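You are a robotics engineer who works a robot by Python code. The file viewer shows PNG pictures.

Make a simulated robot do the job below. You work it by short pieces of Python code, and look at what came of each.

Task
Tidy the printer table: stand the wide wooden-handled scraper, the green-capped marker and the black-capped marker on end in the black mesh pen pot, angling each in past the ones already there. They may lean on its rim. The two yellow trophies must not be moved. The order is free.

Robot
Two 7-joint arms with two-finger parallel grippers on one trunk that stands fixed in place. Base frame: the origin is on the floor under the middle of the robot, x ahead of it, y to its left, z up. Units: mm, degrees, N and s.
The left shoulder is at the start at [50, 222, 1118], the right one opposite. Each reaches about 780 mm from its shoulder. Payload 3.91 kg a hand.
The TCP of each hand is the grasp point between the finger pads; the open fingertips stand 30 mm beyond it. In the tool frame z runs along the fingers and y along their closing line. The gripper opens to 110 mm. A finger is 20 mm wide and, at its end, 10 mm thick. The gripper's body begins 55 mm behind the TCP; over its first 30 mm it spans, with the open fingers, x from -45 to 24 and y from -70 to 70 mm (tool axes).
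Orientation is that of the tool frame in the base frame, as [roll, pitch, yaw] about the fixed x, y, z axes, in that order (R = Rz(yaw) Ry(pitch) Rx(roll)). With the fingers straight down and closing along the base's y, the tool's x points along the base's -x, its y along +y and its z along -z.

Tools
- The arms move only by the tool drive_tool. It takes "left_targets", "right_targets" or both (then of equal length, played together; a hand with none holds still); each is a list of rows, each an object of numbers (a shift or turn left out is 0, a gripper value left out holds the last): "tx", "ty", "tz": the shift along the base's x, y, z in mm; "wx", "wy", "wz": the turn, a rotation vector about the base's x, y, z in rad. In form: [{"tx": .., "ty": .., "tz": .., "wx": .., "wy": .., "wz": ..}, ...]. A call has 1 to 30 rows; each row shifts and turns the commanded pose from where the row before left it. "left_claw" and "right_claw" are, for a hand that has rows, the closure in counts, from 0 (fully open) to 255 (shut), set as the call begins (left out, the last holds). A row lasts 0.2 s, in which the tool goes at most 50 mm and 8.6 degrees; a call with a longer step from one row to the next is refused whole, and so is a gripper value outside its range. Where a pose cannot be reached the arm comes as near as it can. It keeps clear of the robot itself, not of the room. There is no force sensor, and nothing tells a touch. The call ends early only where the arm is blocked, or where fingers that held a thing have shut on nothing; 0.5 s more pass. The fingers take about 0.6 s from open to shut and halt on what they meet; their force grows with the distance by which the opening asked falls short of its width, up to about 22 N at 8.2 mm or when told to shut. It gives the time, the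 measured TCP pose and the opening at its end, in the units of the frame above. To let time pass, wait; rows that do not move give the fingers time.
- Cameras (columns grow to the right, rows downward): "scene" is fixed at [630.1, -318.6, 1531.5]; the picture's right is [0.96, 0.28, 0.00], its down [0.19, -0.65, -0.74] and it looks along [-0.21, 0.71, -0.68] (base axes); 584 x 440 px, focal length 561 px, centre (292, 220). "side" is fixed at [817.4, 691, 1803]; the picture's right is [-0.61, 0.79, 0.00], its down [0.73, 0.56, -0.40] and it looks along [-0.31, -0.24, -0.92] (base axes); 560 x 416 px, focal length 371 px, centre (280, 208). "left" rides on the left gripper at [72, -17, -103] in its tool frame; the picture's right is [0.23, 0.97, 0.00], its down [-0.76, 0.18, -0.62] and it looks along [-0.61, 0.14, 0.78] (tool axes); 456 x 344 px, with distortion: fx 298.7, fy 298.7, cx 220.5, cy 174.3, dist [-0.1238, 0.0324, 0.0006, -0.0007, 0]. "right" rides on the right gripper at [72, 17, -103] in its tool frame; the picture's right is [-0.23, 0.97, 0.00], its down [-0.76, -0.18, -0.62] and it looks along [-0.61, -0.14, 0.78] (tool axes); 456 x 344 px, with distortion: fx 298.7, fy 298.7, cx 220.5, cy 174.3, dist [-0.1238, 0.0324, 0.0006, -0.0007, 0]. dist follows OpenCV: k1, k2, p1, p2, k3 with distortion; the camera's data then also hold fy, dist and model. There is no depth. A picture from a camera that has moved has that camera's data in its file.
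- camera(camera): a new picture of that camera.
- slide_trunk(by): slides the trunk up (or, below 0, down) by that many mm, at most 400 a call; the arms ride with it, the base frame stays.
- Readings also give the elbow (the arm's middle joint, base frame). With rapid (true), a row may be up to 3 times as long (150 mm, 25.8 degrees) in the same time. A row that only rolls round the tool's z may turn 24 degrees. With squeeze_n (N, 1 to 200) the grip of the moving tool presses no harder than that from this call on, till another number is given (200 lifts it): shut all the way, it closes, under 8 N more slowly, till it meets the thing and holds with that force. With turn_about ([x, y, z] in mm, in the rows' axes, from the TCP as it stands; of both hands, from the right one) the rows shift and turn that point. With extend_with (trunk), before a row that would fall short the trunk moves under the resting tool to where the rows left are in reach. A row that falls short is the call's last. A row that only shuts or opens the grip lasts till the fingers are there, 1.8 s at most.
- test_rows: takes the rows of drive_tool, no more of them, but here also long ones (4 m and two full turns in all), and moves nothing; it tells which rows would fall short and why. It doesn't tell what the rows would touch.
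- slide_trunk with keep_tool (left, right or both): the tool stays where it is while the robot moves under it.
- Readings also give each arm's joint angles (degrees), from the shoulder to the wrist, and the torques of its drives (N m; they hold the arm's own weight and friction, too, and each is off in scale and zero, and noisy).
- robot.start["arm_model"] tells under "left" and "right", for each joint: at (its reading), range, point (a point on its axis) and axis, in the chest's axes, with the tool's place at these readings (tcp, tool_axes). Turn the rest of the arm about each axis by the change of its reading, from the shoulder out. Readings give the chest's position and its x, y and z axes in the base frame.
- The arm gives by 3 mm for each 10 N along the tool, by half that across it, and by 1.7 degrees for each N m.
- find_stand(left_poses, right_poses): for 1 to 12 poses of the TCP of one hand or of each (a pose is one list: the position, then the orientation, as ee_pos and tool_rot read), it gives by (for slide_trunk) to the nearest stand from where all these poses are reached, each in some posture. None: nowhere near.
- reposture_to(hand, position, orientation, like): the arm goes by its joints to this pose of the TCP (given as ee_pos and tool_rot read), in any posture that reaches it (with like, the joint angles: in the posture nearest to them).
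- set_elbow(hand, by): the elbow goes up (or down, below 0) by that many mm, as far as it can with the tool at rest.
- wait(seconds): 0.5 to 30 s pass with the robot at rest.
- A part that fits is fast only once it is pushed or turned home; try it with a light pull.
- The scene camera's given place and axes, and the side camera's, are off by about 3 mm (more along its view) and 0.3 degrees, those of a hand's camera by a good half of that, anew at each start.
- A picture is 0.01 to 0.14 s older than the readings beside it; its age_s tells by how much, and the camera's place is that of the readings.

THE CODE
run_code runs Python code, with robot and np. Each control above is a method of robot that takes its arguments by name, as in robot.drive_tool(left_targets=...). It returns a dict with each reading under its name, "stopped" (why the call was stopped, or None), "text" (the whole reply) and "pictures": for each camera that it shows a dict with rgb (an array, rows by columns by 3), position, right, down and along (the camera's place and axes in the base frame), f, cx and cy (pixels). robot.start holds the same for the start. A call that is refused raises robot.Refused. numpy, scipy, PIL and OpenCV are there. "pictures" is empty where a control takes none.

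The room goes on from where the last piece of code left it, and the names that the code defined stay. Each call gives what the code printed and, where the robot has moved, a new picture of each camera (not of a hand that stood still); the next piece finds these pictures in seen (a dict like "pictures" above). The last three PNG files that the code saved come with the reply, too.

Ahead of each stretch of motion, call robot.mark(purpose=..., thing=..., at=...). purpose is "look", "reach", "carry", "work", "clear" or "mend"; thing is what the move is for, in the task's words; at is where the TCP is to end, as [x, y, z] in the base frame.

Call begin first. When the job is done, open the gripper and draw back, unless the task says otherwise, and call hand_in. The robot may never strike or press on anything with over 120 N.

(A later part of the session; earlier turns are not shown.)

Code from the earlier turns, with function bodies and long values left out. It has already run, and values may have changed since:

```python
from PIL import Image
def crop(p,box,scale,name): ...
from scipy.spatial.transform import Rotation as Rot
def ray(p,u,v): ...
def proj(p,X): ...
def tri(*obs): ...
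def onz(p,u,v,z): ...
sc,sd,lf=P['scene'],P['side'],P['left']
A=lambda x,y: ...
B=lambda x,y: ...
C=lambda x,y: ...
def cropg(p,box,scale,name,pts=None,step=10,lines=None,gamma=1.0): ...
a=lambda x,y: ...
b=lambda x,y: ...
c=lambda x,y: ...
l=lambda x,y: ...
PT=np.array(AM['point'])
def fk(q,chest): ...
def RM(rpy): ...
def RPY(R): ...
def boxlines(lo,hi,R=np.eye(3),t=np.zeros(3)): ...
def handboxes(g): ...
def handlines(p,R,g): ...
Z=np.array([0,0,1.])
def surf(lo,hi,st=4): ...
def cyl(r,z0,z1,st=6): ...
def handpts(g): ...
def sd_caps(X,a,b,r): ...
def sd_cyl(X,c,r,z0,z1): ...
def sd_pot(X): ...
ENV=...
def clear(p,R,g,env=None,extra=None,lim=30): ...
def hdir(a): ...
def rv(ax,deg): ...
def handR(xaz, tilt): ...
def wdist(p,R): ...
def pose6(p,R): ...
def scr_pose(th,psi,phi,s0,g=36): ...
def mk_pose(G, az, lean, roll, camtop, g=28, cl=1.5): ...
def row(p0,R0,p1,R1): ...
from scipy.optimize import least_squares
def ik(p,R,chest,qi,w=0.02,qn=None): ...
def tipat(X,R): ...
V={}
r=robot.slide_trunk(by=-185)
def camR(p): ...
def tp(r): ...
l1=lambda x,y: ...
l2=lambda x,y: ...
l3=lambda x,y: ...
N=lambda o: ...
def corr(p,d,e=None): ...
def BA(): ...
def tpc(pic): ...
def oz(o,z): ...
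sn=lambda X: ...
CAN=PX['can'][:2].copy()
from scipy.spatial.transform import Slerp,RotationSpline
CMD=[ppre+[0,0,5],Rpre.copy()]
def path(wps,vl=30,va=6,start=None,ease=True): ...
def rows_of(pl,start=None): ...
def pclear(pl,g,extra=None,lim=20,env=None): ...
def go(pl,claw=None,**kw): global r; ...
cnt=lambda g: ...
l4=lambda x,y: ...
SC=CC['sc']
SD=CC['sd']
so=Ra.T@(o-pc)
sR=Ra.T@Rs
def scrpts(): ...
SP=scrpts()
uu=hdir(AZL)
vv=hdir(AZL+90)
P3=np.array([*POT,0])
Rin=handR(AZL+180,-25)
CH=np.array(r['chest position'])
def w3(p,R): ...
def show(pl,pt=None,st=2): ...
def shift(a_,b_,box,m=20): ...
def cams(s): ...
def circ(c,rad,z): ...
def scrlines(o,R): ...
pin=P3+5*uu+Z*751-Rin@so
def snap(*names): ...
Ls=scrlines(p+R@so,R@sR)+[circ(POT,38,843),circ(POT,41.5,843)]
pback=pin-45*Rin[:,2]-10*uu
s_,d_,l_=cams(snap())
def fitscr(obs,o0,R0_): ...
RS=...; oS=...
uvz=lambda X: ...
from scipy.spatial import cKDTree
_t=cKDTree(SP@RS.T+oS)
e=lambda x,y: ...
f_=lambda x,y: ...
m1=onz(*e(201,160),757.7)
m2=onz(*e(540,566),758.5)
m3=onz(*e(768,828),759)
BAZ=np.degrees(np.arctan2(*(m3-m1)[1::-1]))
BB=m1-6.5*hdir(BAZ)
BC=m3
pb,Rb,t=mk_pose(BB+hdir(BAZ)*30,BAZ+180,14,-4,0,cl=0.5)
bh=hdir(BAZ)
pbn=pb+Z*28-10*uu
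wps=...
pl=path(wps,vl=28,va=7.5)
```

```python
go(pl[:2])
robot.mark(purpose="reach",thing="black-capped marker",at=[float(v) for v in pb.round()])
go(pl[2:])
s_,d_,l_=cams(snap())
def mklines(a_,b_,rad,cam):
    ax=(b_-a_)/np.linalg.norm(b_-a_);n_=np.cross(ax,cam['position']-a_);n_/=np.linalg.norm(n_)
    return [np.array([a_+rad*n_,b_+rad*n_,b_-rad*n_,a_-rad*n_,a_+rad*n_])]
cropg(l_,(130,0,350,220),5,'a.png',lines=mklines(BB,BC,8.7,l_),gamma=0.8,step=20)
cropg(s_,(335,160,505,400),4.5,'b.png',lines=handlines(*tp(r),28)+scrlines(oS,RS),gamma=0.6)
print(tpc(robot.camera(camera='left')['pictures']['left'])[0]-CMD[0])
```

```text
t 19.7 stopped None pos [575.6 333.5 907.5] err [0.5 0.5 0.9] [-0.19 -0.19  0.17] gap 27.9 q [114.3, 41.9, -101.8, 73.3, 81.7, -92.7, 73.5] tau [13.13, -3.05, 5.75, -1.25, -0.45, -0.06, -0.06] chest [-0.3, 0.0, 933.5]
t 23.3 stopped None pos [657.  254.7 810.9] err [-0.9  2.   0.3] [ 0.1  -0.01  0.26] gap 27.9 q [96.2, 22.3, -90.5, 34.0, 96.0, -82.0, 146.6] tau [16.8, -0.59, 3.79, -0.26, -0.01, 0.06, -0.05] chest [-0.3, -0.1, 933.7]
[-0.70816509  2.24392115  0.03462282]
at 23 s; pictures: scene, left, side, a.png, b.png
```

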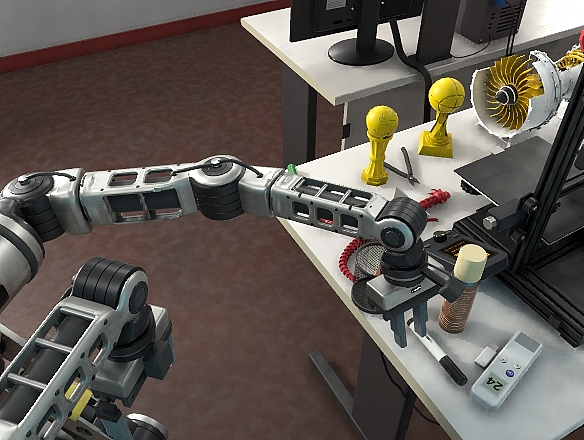

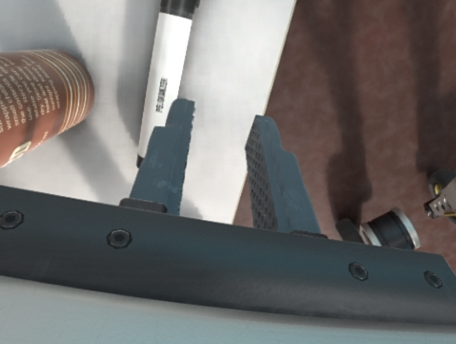

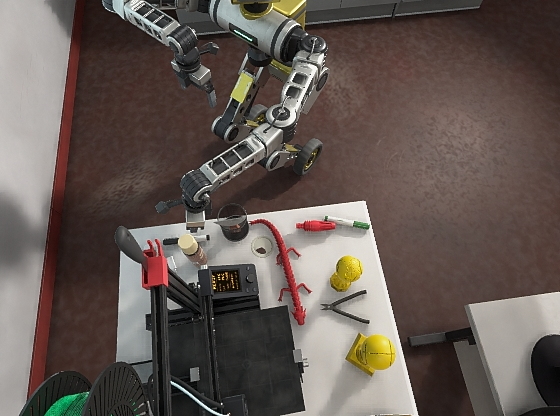

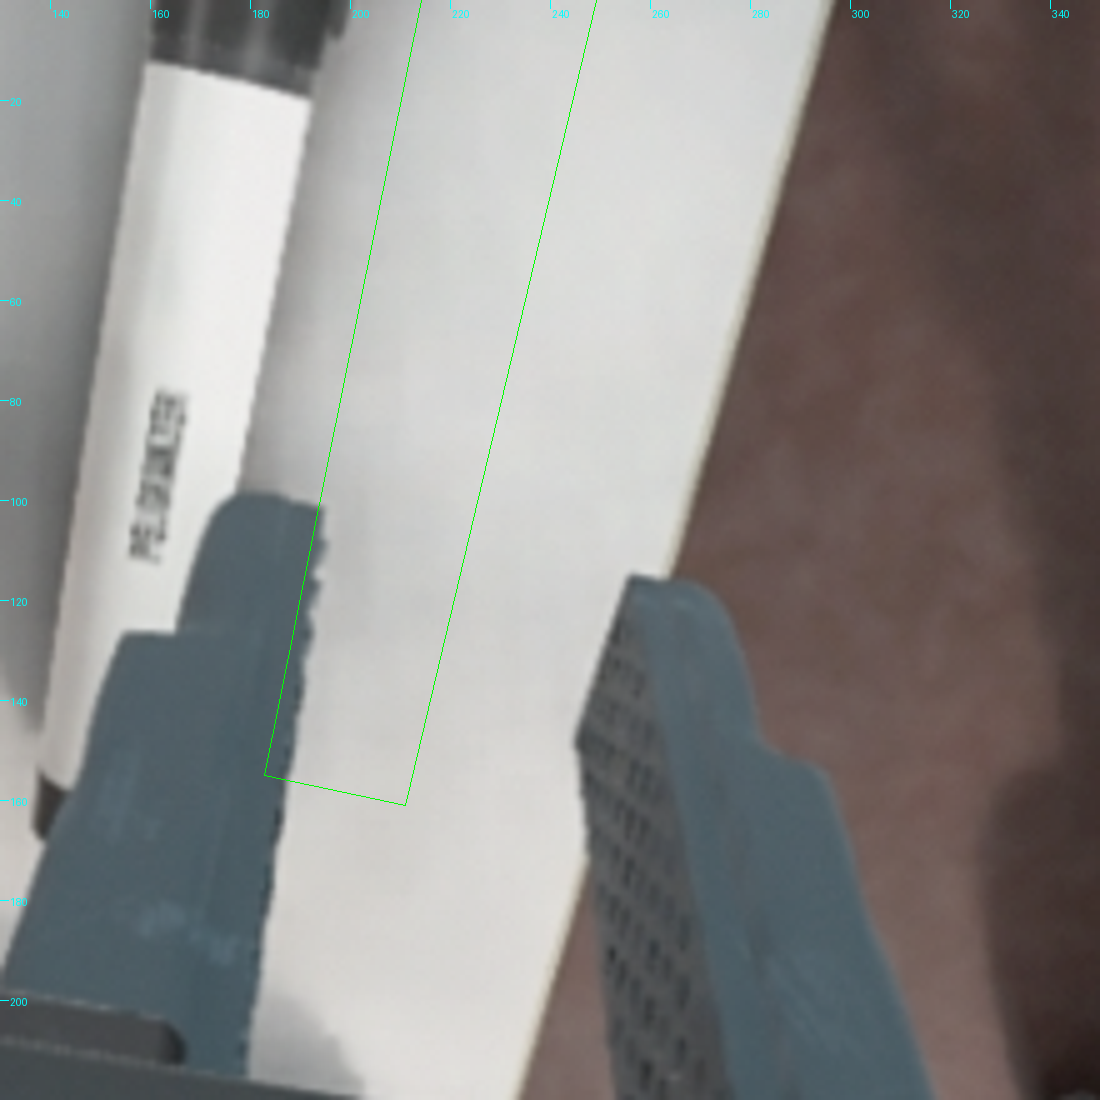

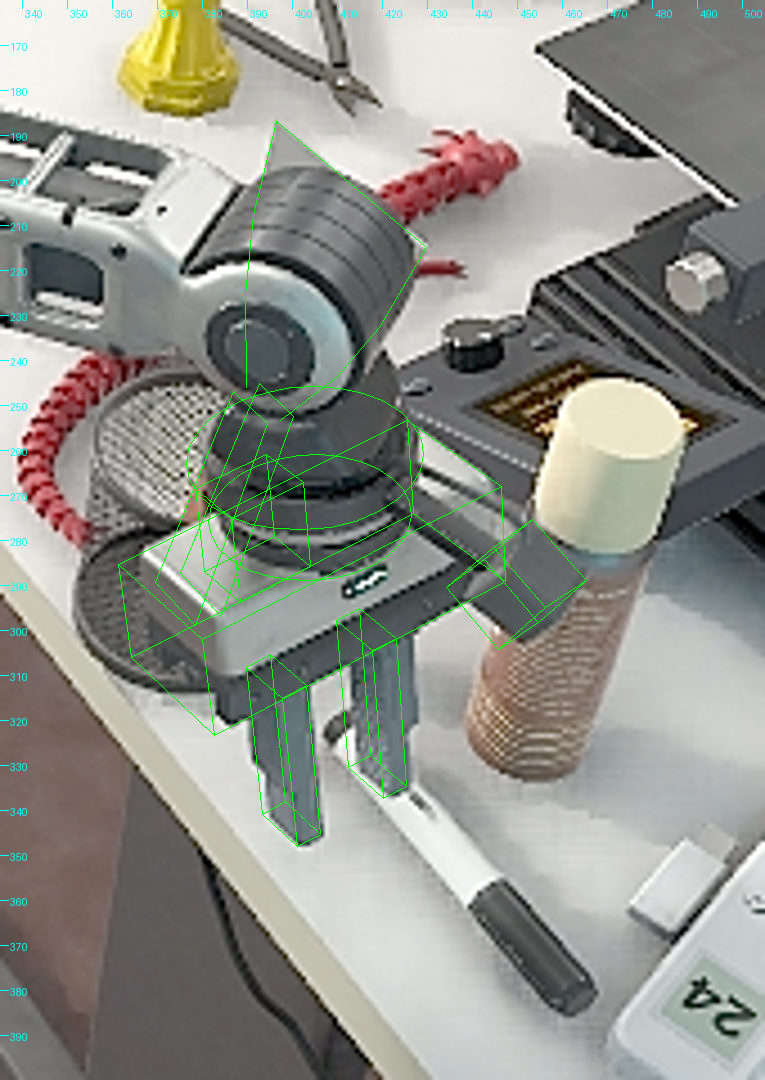

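```python
V[9]=dict(seen);V[9]['r']=r
rr=robot.camera(camera='scene');print(rr['text'])
ims=[sc]+[V[i]['scene'] for i in (1,2,3,5,6,7,8,9)]+[rr['pictures']['scene']]
box=(385,305,545,420)
W=Image.new('RGB',(160*3*3,115*3*4))
for i,p_ in enumerate(ims): W.paste(Image.fromarray(p_['rgb']).crop(box).resize((480,345),Image.BICUBIC),(480*(i%3),345*(i//3)))
W.save('a.png')
for p_ in ims: print(shift(sc,p_,(426,362,462,402)),shift(sc,p_,(484,370,520,400),5))
s_,d_,l_=cams(snap())
cropg(l_,(130,0,350,220),5,'b.png',gamma=0.6,step=20)
```

```text
taken
(0, 0, 1.0) (0, 0, 1.0)
(0, 0, 1.0) (0, 0, 1.0)
(0, 0, 0.97) (0, 0, 0.96)
(0, 0, 0.96) (0, 0, 0.97)
(0, 0, 0.96) (0, 0, 0.98)
(0, 0, 1.0) (0, 0, 0.99)
(0, 0, 0.97) (0, 0, 0.97)
(0, 0, 0.97) (0, 0, 0.97)
(9, -13, 0.95) (0, 0, 0.96)
(9, -13, 0.95) (0, 0, 0.96)
at 23 s; pictures: a.png, b.png
```

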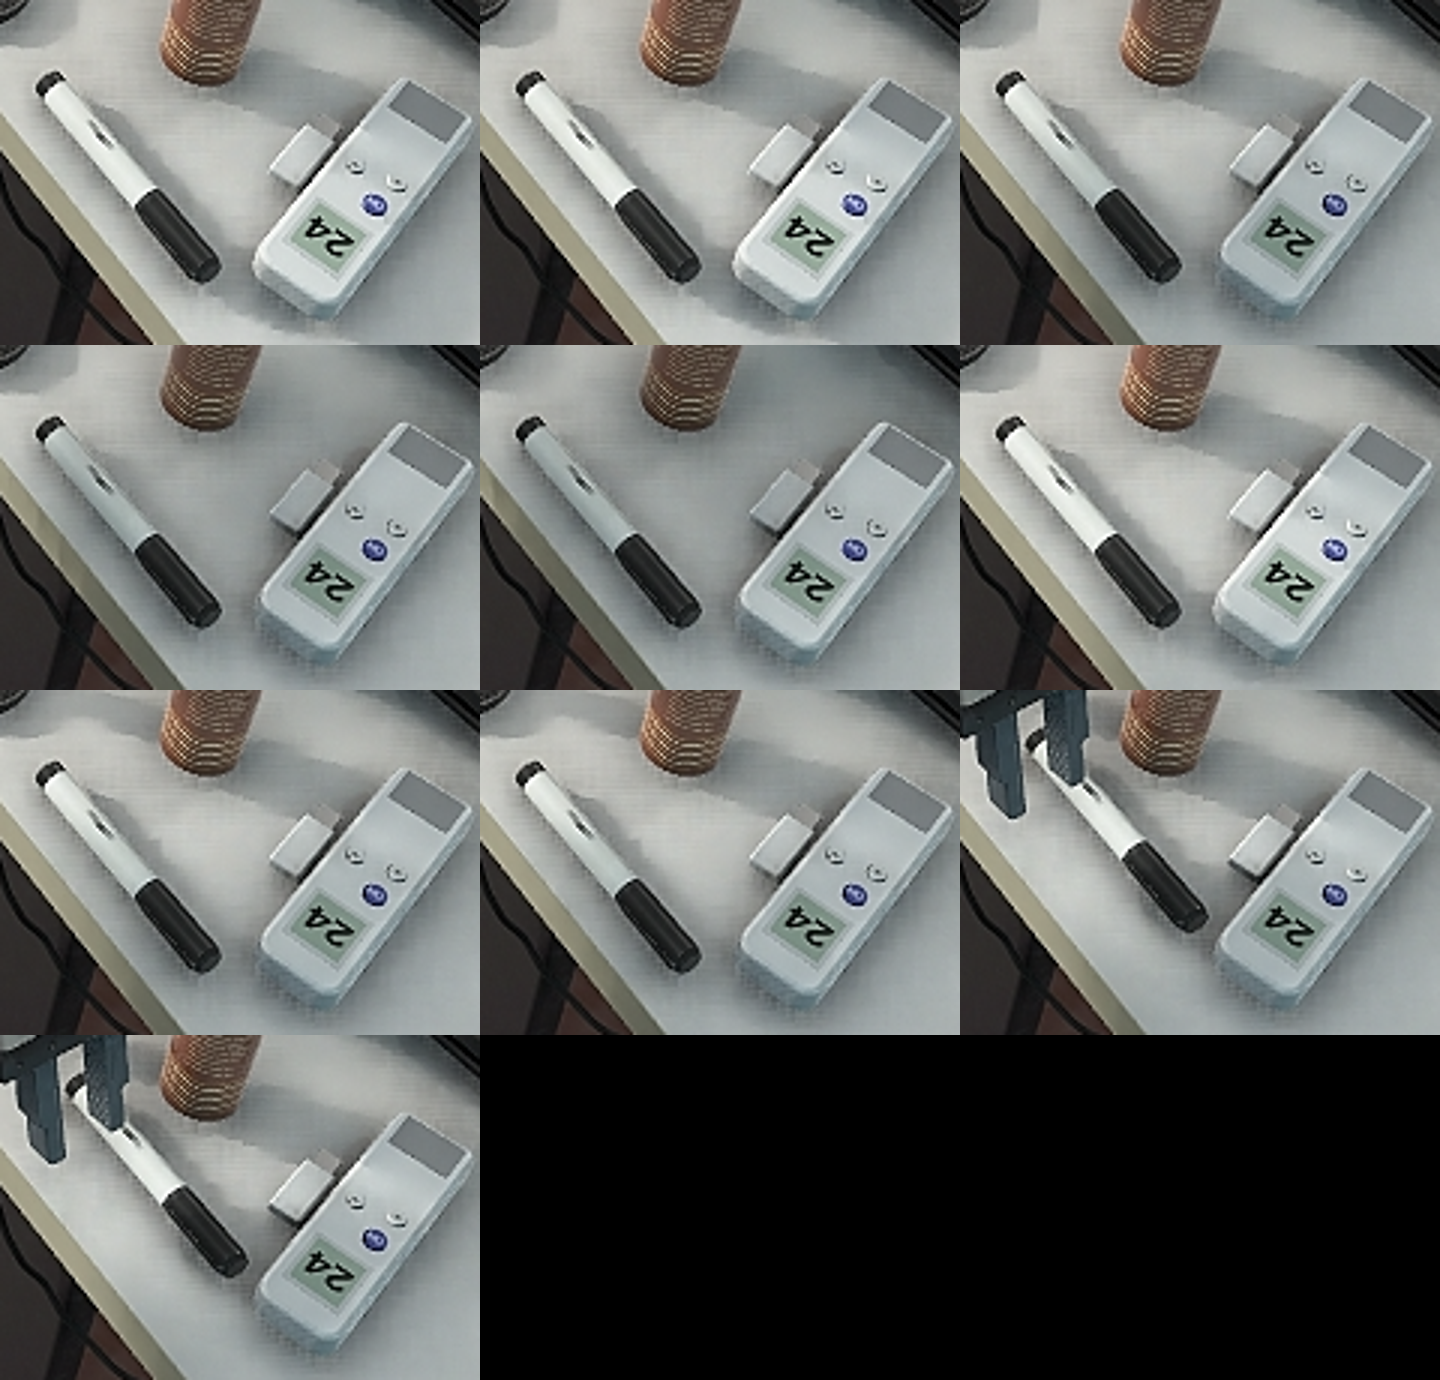

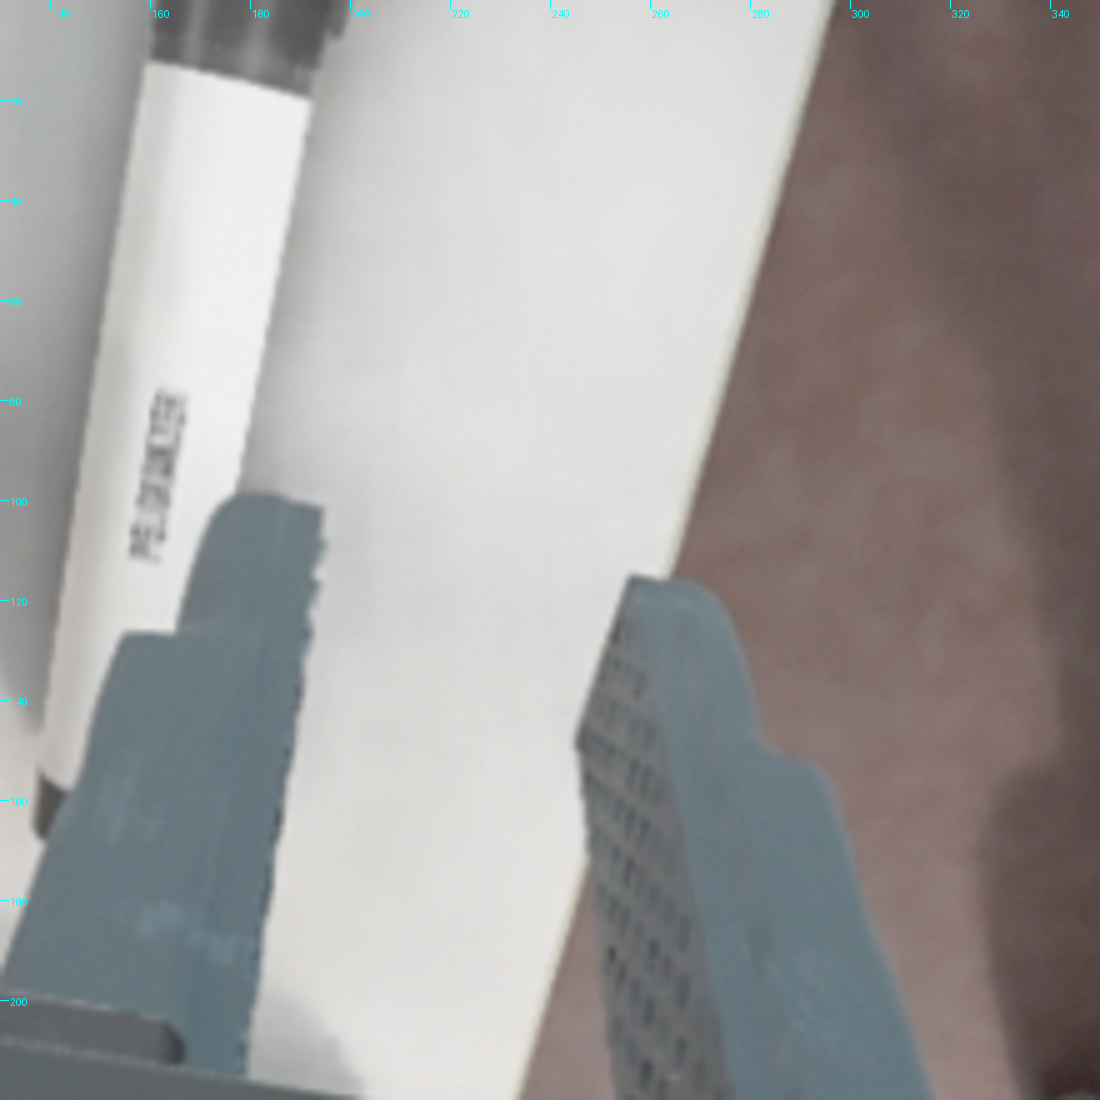

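```python
h=lambda x,y:(l_,130+x/5,y/5)
g_=lambda x,y:(s_,335+x/4.5,160+y/4.5)
print('label',tri(h(158,476),g_(421,800)))
print('capedge',tri(h(228,88),g_(487,897)))
e1=onz(*h(146,60),758);e2=onz(*h(312,100),758);e3=onz(*h(40,762),758);e4=onz(*h(240,488),758);e5=onz(*h(85,455),758);eb=onz(*h(33,832),758)
print(e1,e2,np.linalg.norm(e1-e2),e4,e5,np.linalg.norm(e4-e5),eb)
ce=onz(*g_(579,998),759);print(ce)
c1=(e1+e2)/2;c2=(e4+e5)/2
BAZ2=np.degrees(np.arctan2(*(e1-e3)[1::-1]));print(BAZ2,np.degrees(np.arctan2(*(ce-c2)[1::-1])))
bh=hdir(BAZ2);BB2=c2+bh*((eb-c2)@bh);print(BB2,np.linalg.norm(ce-BB2),BB2-BB)
print('can base edge',onz(*h(-175,95*5),750),CAN)
for psi in (10,13,16):
  for s,lean,roll in((30,14,3),(30,13,4),(26,12,3),(30,15,2),(34,16,2)):
    piv=BB2+bh*108;az=BAZ2+psi;G=piv-hdir(az)*(108-s);off=(108-s)*np.tan(np.radians(psi));g=int(2*(off+9+2.5+4))
    p,R,t=mk_pose(G,az+180,lean,-roll,0,g=g,cl=0.5);print(psi,s,lean,roll,'g',g,round(t,1),w3(p,R),clear(p,R,g,lim=25))
```

```text
label (array([692.9, 270.6, 768.7]), [1.5, 1.5])
capedge (array([721.5, 244.6, 755.7]), [1.2, 1.2])
[726.8 249.9 758. ] [714.3 237.7 758. ] 17.466825699021573 [685.2 266.7 758. ] [697.5 279.3 758. ] 17.608236708995012 [664.5 312.5 758. ]
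[756.3 210.2 759. ]
-45.35905569055905 -44.03581763192546
[658.3448078 306.4214739 758.       ] 137.3127514743037 [ 8.95366001 28.63797291  0.3       ]
can base edge [713.  309.6 750. ] [729.78538863 329.8507451 ]
10 30 14 3 g 58 4.2 577 {'fing-table': 0.5, 'fing-can': 13.0, 'body-pot': 19.4, 'body-can': 5.5, 'body-scraper': 24.7, 'block-pot': -1.5}
10 30 13 4 g 58 3.6 577 {'fing-table': 0.5, 'fing-can': 13.4, 'body-pot': 21.1, 'body-can': 6.4, 'block-pot': 0.6}
10 26 12 3 g 59 4.5 579 {'fing-table': 0.5, 'fing-can': 13.6, 'body-pot': 18.8, 'body-can': 5.9, 'body-scraper': 24.4, 'block-pot': -1.7}
10 30 15 2 g 58 4.7 577 {'fing-table': 0.5, 'fing-can': 12.7, 'body-pot': 17.7, 'body-can': 4.8, 'body-scraper': 23.7, 'block-pot': -1.9, 'wrist-pot': 24.9}
10 34 16 2 g 57 4.6 577 {'fing-table': 0.5, 'fing-can': 12.3, 'body-pot': 19.7, 'body-can': 3.6, 'block-pot': -1.2, 'wrist-pot': 24.0}
13 30 14 3 g 67 3.9 573 {'fing-table': 0.5, 'fing-can': 13.3, 'body-pot': 18.5, 'body-can': 10.3, 'body-scraper': 22.4, 'block-pot': -0.5}
13 30 13 4 g 67 3.3 573 {'fing-table': 0.5, 'fing-can': 13.6, 'body-pot': 20.3, 'body-can': 11.0, 'body-scraper': 24.1, 'block-pot': 1.8}
13 26 12 3 g 68 4.2 575 {'fing-table': 0.6, 'fing-can': 14.2, 'body-pot': 18.0, 'body-can': 10.8, 'body-scraper': 22.1, 'block-pot': -0.7}
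13 30 15 2 g 67 4.6 572 {'fing-table': 0.5, 'fing-can': 12.9, 'body-pot': 16.8, 'body-can': 9.6, 'body-scraper': 21.3, 'block-pot': -1.8}
13 34 16 2 g 65 4.4 572 {'fing-table': 0.5, 'fing-can': 12.6, 'body-pot': 18.8, 'body-can': 8.4, 'body-scraper': 23.4, 'block-pot': -0.6, 'wrist-pot': 24.6}
16 30 14 3 g 75 3.7 569 {'fing-table': 0.9, 'fing-can': 14.3, 'body-pot': 17.1, 'body-can': 15.1, 'body-scraper': 22.7, 'block-pot': 2.2}
16 30 13 4 g 75 3.0 570 {'fing-table': 1.0, 'fing-can': 14.6, 'body-pot': 19.1, 'body-can': 15.7, 'body-scraper': 24.9, 'block-pot': 4.5}
16 26 12 3 g 78 4.0 572 {'fing-table': 1.0, 'fing-can': 14.7, 'body-pot': 16.6, 'body-can': 15.6, 'body-scraper': 22.5, 'block-pot': 2.0}
16 30 15 2 g 75 4.4 568 {'fing-table': 0.8, 'fing-can': 14.0, 'body-pot': 15.3, 'body-can': 14.5, 'body-scraper': 21.1, 'block-pot': 0.3}
16 34 16 2 g 73 4.3 568 {'fing-table': 0.7, 'fing-can': 13.2, 'body-pot': 17.5, 'body-can': 13.1, 'body-scraper': 23.0, 'block-pot': 1.7}
at 23 s; pictures: none, as the robot has not moved
```

```python
E2={k:ENV[k] for k in('pot','can')}
res=[]
for psi in (12,14,16,18,20):
  for s in (28,32,36):
    for lean in (7,8,9,10,11,12,13):
      for roll in (0,1,2,3,4):
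        piv=BB2+bh*108;az=BAZ2+psi;G=piv-hdir(az)*(108-s);off=(108-s)*np.tan(np.radians(psi));g=2*int(off+9+3+4)
        p,R,t=mk_pose(G,az+180,lean,-roll,0,g=g,cl=0.5)
        if w3(p,R)>580 or t<4.4: continue
        c_=clear(p,R,g,env=E2,lim=25);res.append((min(c_.values()),psi,s,lean,roll,g,round(t,1),w3(p,R),c_))
res.sort(key=lambda x:-x[0])
for psi in (12,14,16,18,20):
    for x in [x for x in res if x[1]==psi][:3]: print(x)
print(onz(*h(835,0),749),onz(*h(520,1090),749))
```

```text
(-1.7, 12, 28, 13, 2, 66, np.float64(4.9), 578, {'fing-can': 12.3, 'body-pot': 18.5, 'body-can': 7.5, 'block-pot': -1.7})
(-1.8, 12, 28, 13, 1, 66, np.float64(5.6), 580, {'fing-can': 11.9, 'body-pot': 18.4, 'body-can': 6.1, 'block-pot': -1.8})
(3.1, 14, 32, 13, 2, 68, np.float64(4.8), 578, {'fing-can': 12.8, 'body-pot': 21.6, 'body-can': 8.7, 'block-pot': 3.1})
(1.0, 14, 28, 12, 2, 70, np.float64(5.0), 578, {'fing-can': 13.4, 'body-pot': 19.3, 'body-can': 9.9, 'block-pot': 1.0})
(0.4, 14, 28, 12, 1, 70, np.float64(5.8), 580, {'fing-can': 13.0, 'body-pot': 19.3, 'body-can': 8.6, 'block-pot': 0.4})
(8.3, 16, 36, 13, 2, 72, np.float64(4.8), 579, {'fing-can': 12.3, 'body-pot': 24.5, 'body-can': 10.0, 'block-pot': 8.3})
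(6.1, 16, 32, 12, 2, 74, np.float64(4.9), 579, {'fing-can': 12.9, 'body-pot': 22.2, 'body-can': 11.1, 'block-pot': 6.1})
(4.7, 16, 32, 13, 2, 74, np.float64(4.7), 576, {'fing-can': 13.1, 'body-pot': 20.6, 'body-can': 11.8, 'block-pot': 4.7})
(11.6, 18, 36, 12, 2, 78, np.float64(4.8), 580, {'fing-can': 12.3, 'body-pot': 25.0, 'body-can': 12.3, 'block-pot': 11.6})
(10.2, 18, 36, 13, 2, 78, np.float64(4.7), 577, {'fing-can': 12.4, 'body-pot': 23.3, 'body-can': 12.9, 'block-pot': 10.2})
(9.6, 18, 32, 11, 2, 80, np.float64(4.9), 580, {'fing-can': 13.0, 'body-pot': 22.7, 'body-can': 13.4, 'block-pot': 9.6})
(12.7, 20, 36, 13, 2, 84, np.float64(4.6), 575, {'fing-can': 12.8, 'body-pot': 21.9, 'body-can': 15.9, 'block-pot': 12.7})
(12.5, 20, 36, 12, 2, 84, np.float64(4.7), 578, {'fing-can': 12.5, 'body-pot': 23.6, 'body-can': 15.2, 'block-pot': 13.9})
(12.1, 20, 32, 11, 2, 86, np.float64(4.8), 578, {'fing-can': 13.7, 'body-pot': 21.4, 'body-can': 16.4, 'block-pot': 12.1})
[694.7 185.  749. ] [596.5 283.2 749. ]
at 23 s; pictures: none, as the robot has not moved
```

```python
psi=18;s=35;piv=BB2+bh*108;azb=BAZ2+psi;G=piv-hdir(azb)*(108-s)
pb,Rb,t=mk_pose(G,azb+180,12.5,-2,0,g=28,cl=0.5);print(t,pb,w3(pb,Rb),clear(pb+3.5*Z,Rb,84))
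pbn=pb+Z*23
pl=path([(pbn,Rb)],vl=10,va=5)
cc=pclear(pl,84);print(len(pl),cc,w3(pbn,Rb));show(pl+[(pb,Rb)],st=1)
tx=robot.test_rows(left_targets=rows_of(pl+[(pb,Rb)]))['text'];print(tx)
assert min(v[0] for v in cc.values())>7 and tx.startswith('every')
robot.mark(purpose="reach",thing="black-capped marker",at=[float(v) for v in pb.round()])
go(pl,cnt(84))
sn_=snap();s_,d_,l_=cams(sn_);print(tpc(sn_['left'])[0]-CMD[0])
cropg(l_,(0,0,360,240),3.2,'a.png',lines=mklines(BB2,ce,8.7,l_)+handlines(tpc(sn_['left'])[0]-Z*19.5,Rb,84)[:24],gamma=0.8,step=20)
cropg(s_,(335,160,505,400),4.5,'b.png',gamma=0.6)
cropg(d_,(150,175,260,270),10,'c.png',gamma=0.7)
```

```text
5.636289075471926 [664.33283506 264.81127364 781.77170379] 578 {'fing-table': 3.4, 'fing-can': 10.0, 'body-pot': 24.0, 'body-can': 12.9, 'body-scraper': 28.9, 'block-pot': 10.6}
5 {'block-pot': (14.5, 4), 'fing-can': (10.0, 4), 'body-can': (12.9, 4)} 580
0 [659. 254. 810.]  572 [ 96.  22. -91.  34.  96. -82. 149.] 0.0
1 [660. 257. 808.]  574 [ 96.  21. -91.  32.  96. -82. 152.] 0.0
2 [662. 260. 807.]  576 [ 96.  20. -91.  30.  95. -82. 156.] 0.0
3 [664. 263. 806.]  578 [ 96.  19. -92.  28.  95. -83. 159.] 0.0
4 [664. 265. 805.]  580 [ 96.  19. -92.  26.  95. -83. 160.] 0.0
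5 [664. 265. 782.]  578 [ 94.  20. -92.  28.  95. -80. 161.] 0.0
every row is in reach
t 24.6 stopped None pos [663.5 264.9 804.1] err [-0.8  0.1 -0.7] [-0.22  0.11  0.05] gap 84.1 q [95.6, 18.1, -90.8, 25.4, 94.0, -82.9, 159.8] tau [16.66, -0.22, 2.75, 0.13, -0.17, 0.21, 0.01] chest [-0.4, -0.1, 933.7]
[-1.20095477  0.73131938 -1.2015821 ]
at 25 s; pictures: scene, left, side, a.png, b.png, c.png
```

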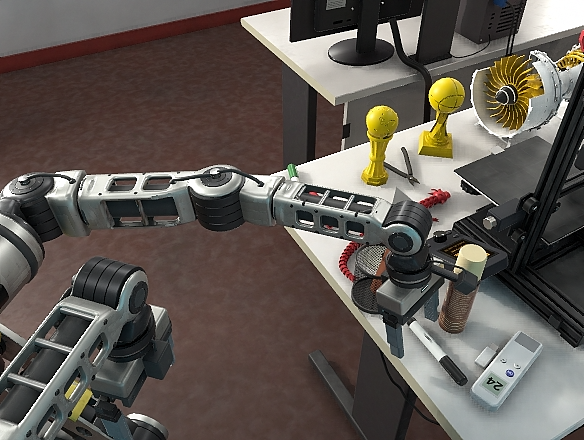

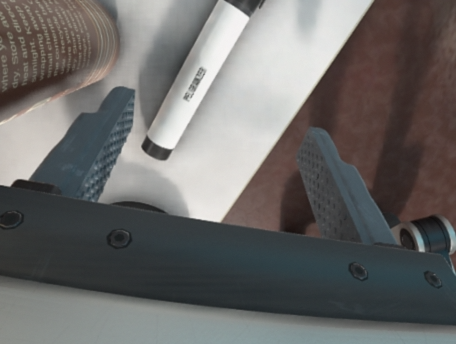

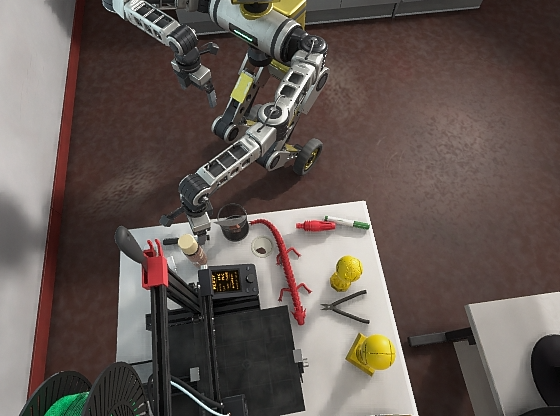

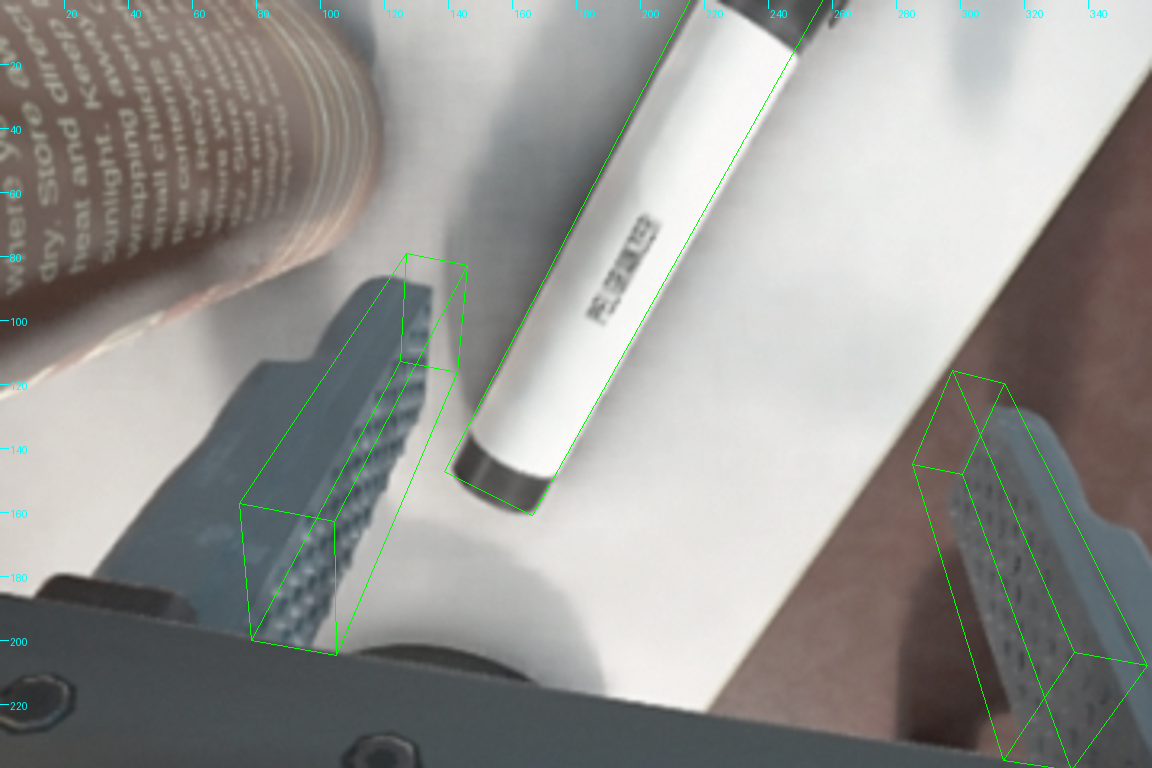

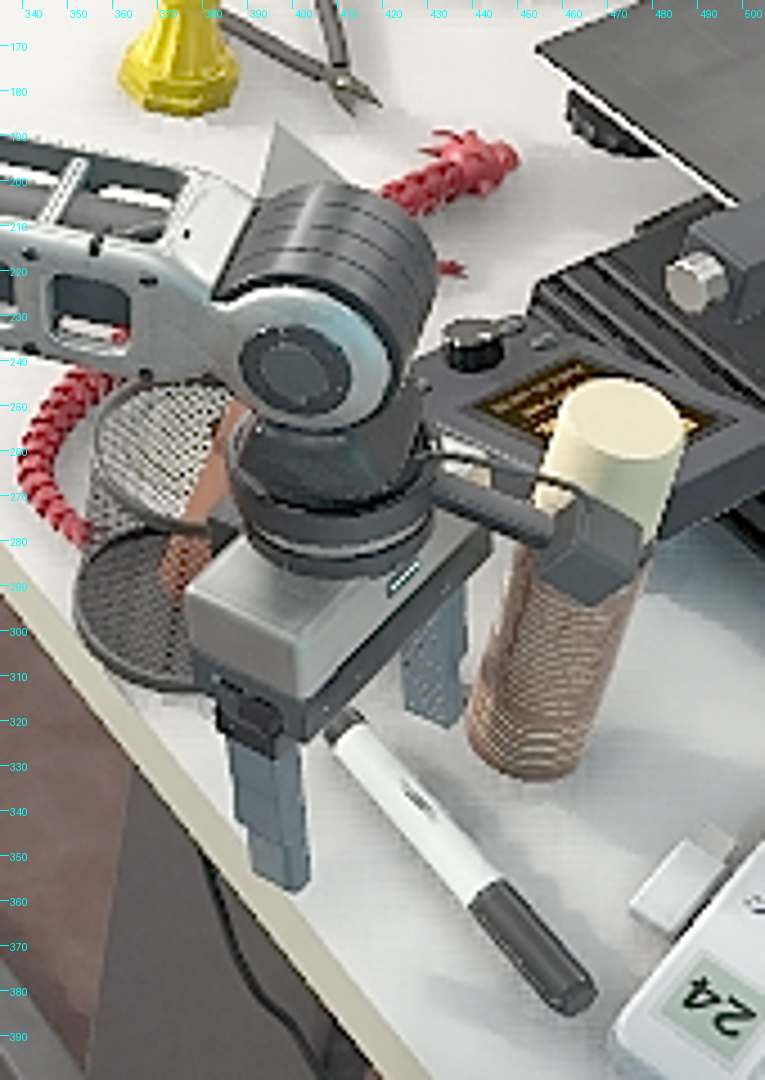

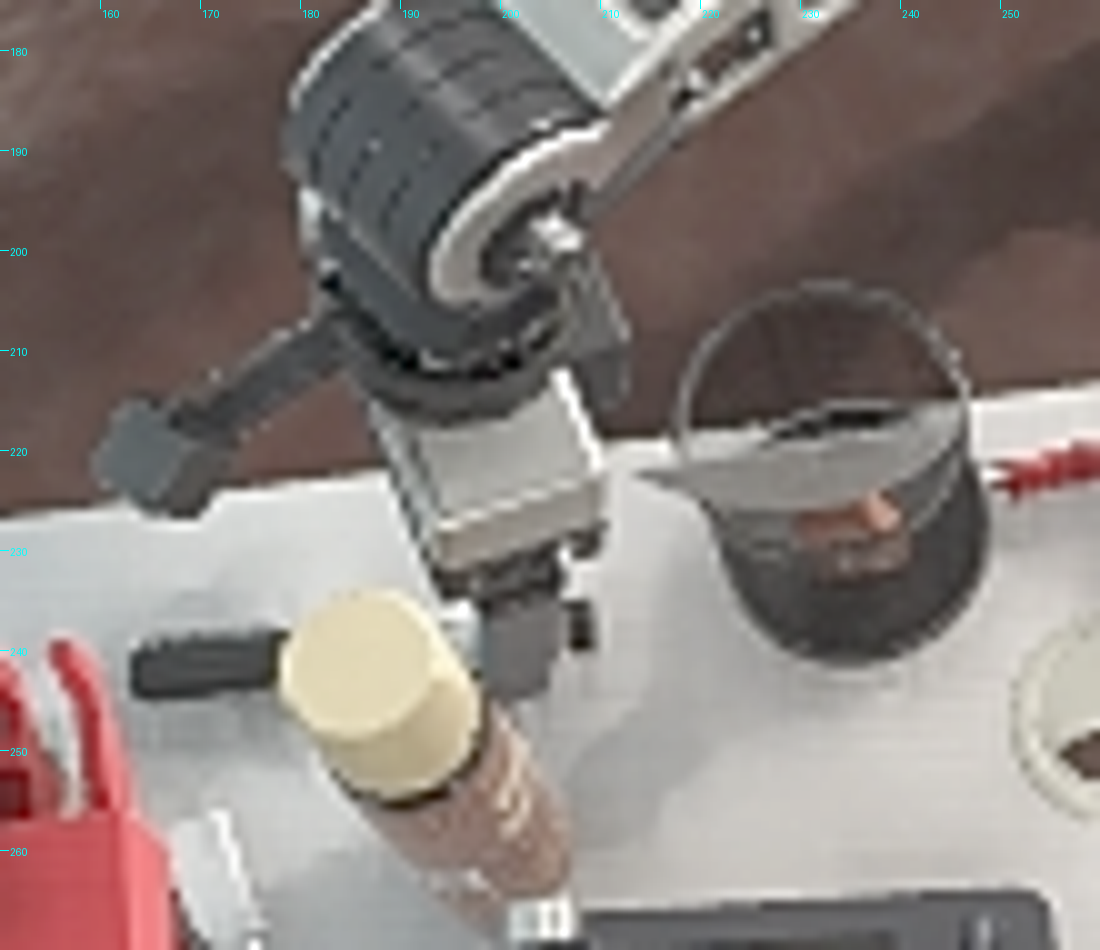

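```python
V[10]=dict(seen);V[10]['r']=r
go(path([(pb+4.2*Z,Rb)],vl=9))
go([tuple(CMD)],cnt(26),squeeze_n=4)
sn_=snap();s_,d_,l_=cams(sn_);print(tpc(sn_['left'])[0]-CMD[0])
cropg(l_,(60,0,360,240),3.6,'a.png',lines=mklines(G-35*hdir(azb),G+100*hdir(azb),8.7,l_),gamma=0.8,step=20)
cropg(s_,(365,290,485,410),8,'b.png',gamma=0.6)
```

```text
t 25.8 stopped None pos [663.9 265.3 785.5] err [-0.4  0.5 -0.5] [-0.13  0.06 -0.03] gap 84.1 q [93.7, 18.5, -90.5, 26.2, 93.5, -81.1, 159.9] tau [16.9, -0.8, 2.9, 0.05, -0.11, 0.16, -0.03] chest [-0.3, -0.1, 933.7]
t 29.7 stopped None pos [663.8 265.2 785.6] err [-0.5  0.4 -0.4] [-0.13  0.06 -0.03] gap 27.3 q [93.7, 18.5, -90.5, 26.1, 93.5, -81.1, 159.9] tau [16.83, -0.57, 2.83, 0.28, -0.07, 0.11, 0.02] chest [-0.4, -0.1, 933.7]
[-0.49510843  1.05367323 -0.75114922]
at 30 s; pictures: scene, left, side, a.png, b.png
```

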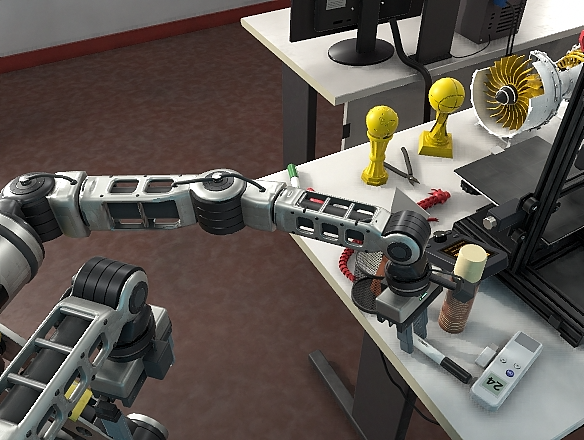

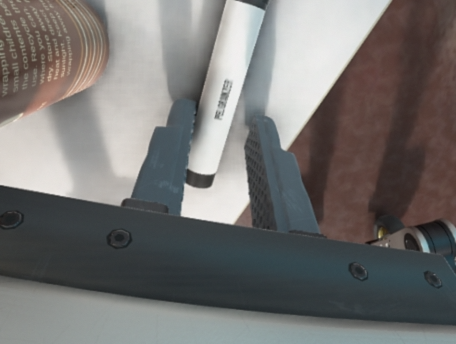

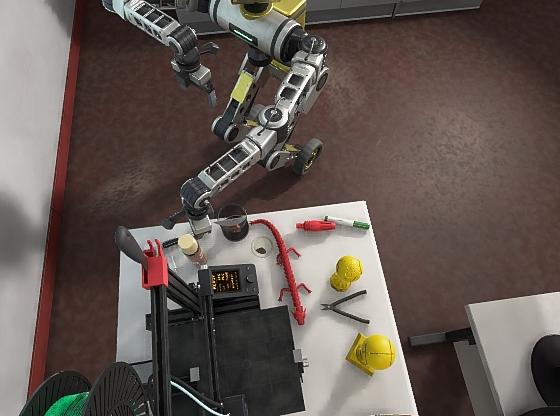

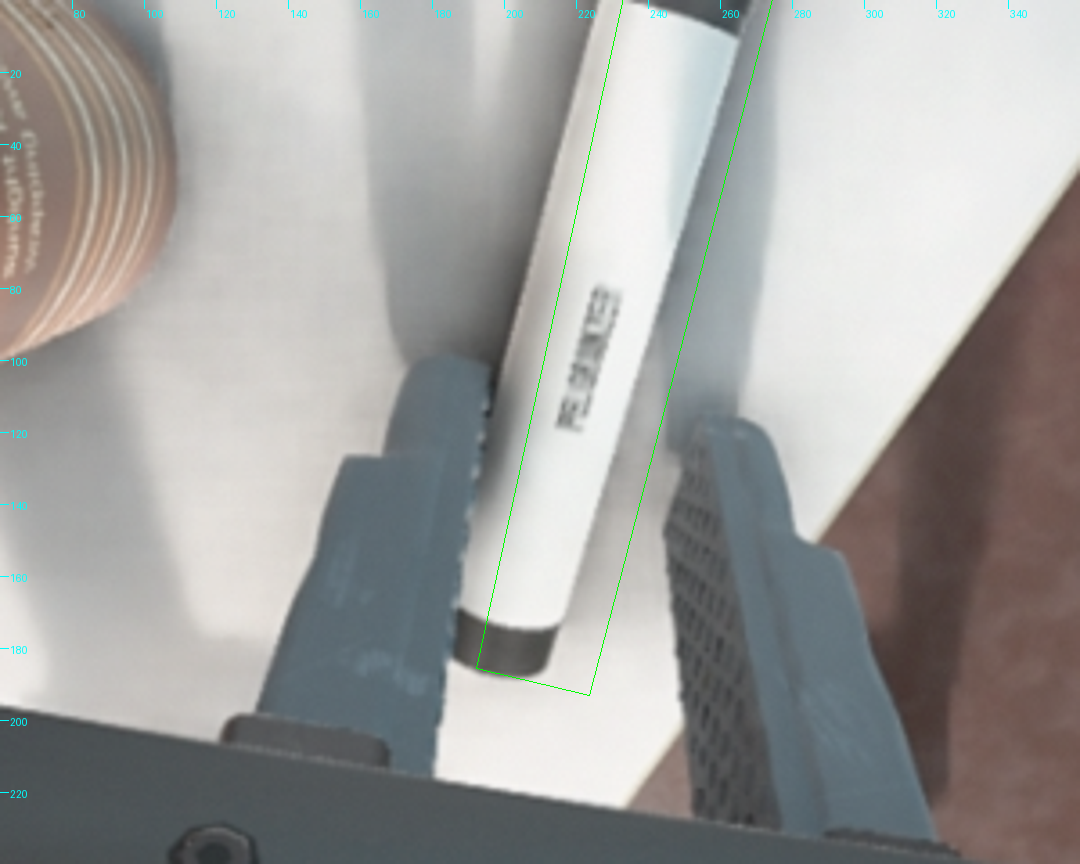

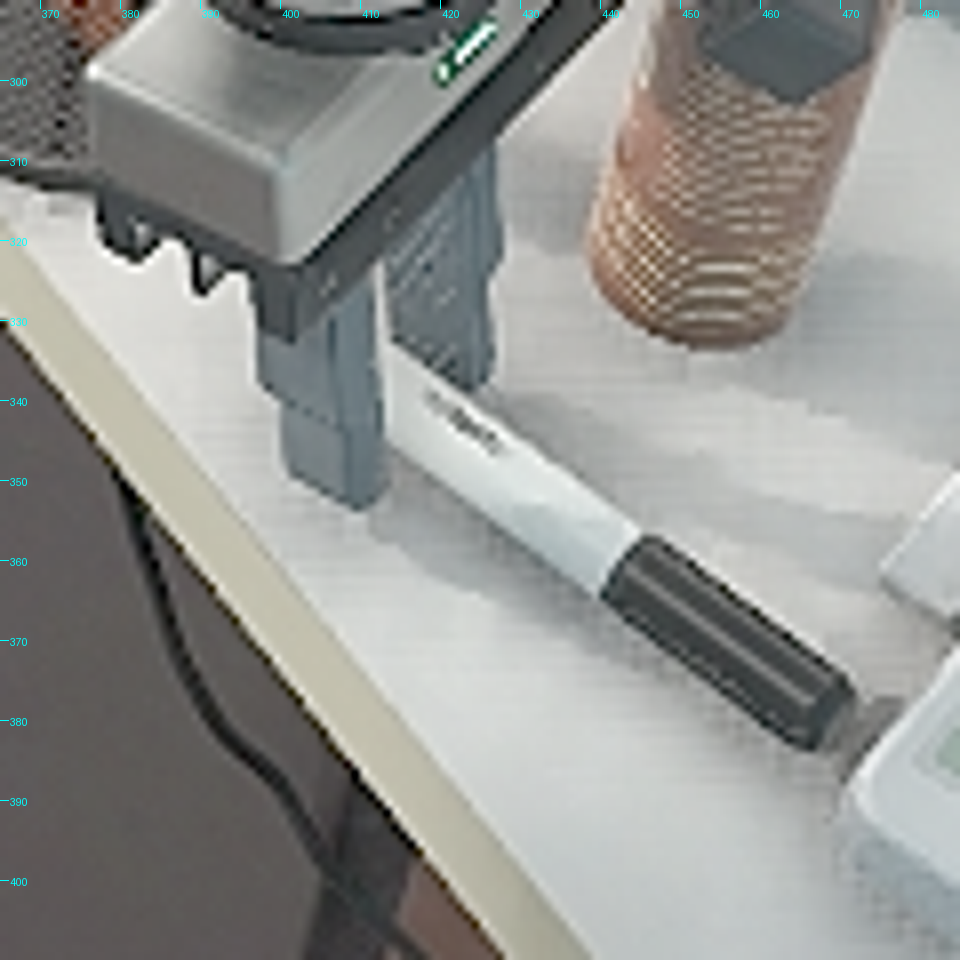

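```python
go([(pb+0.4*Z,Rb)])
go([tuple(CMD)],255,squeeze_n=7)
go([tuple(CMD)],255,squeeze_n=200)
sn_=snap();s_,d_,l_=cams(sn_);print(tpc(sn_['left'])[0]-CMD[0])
cropg(l_,(60,0,360,240),3.6,'a.png',lines=mklines(G-35*hdir(azb),G+100*hdir(azb),8.7,l_),gamma=0.8,step=20)
cropg(s_,(365,290,485,410),8,'b.png',gamma=0.6)
```

```text
t 30.4 stopped None pos [664.6 264.8 781.9] err [ 0.3 -0.  -0.3] [-0.13  0.06 -0.03] gap 27.3 q [93.4, 18.9, -90.5, 27.1, 93.3, -80.8, 160.5] tau [16.62, -0.87, 3.46, -0.09, -0.06, 0.08, -0.02] chest [-0.4, -0.1, 933.8]
t 31.5 stopped None pos [664.6 264.6 781.8] err [ 0.3 -0.2 -0.4] [-0.13  0.06 -0.03] gap 16.3 q [93.4, 18.9, -90.5, 27.1, 93.3, -80.8, 160.5] tau [16.91, -0.68, 3.1, 0.17, -0.12, 0.13, -0.02] chest [-0.4, -0.1, 933.8]
t 32.0 stopped None pos [664.6 264.6 781.8] err [ 0.3 -0.2 -0.4] [-0.13  0.06 -0.03] gap 15.7 q [93.4, 18.9, -90.5, 27.1, 93.3, -80.8, 160.5] tau [16.75, -0.51, 2.84, 0.02, -0.1, 0.09, -0.01] chest [-0.4, -0.1, 933.7]
[ 0.05141204  1.052921   -0.6038871 ]
at 32 s; pictures: scene, left, side, a.png, b.png
```

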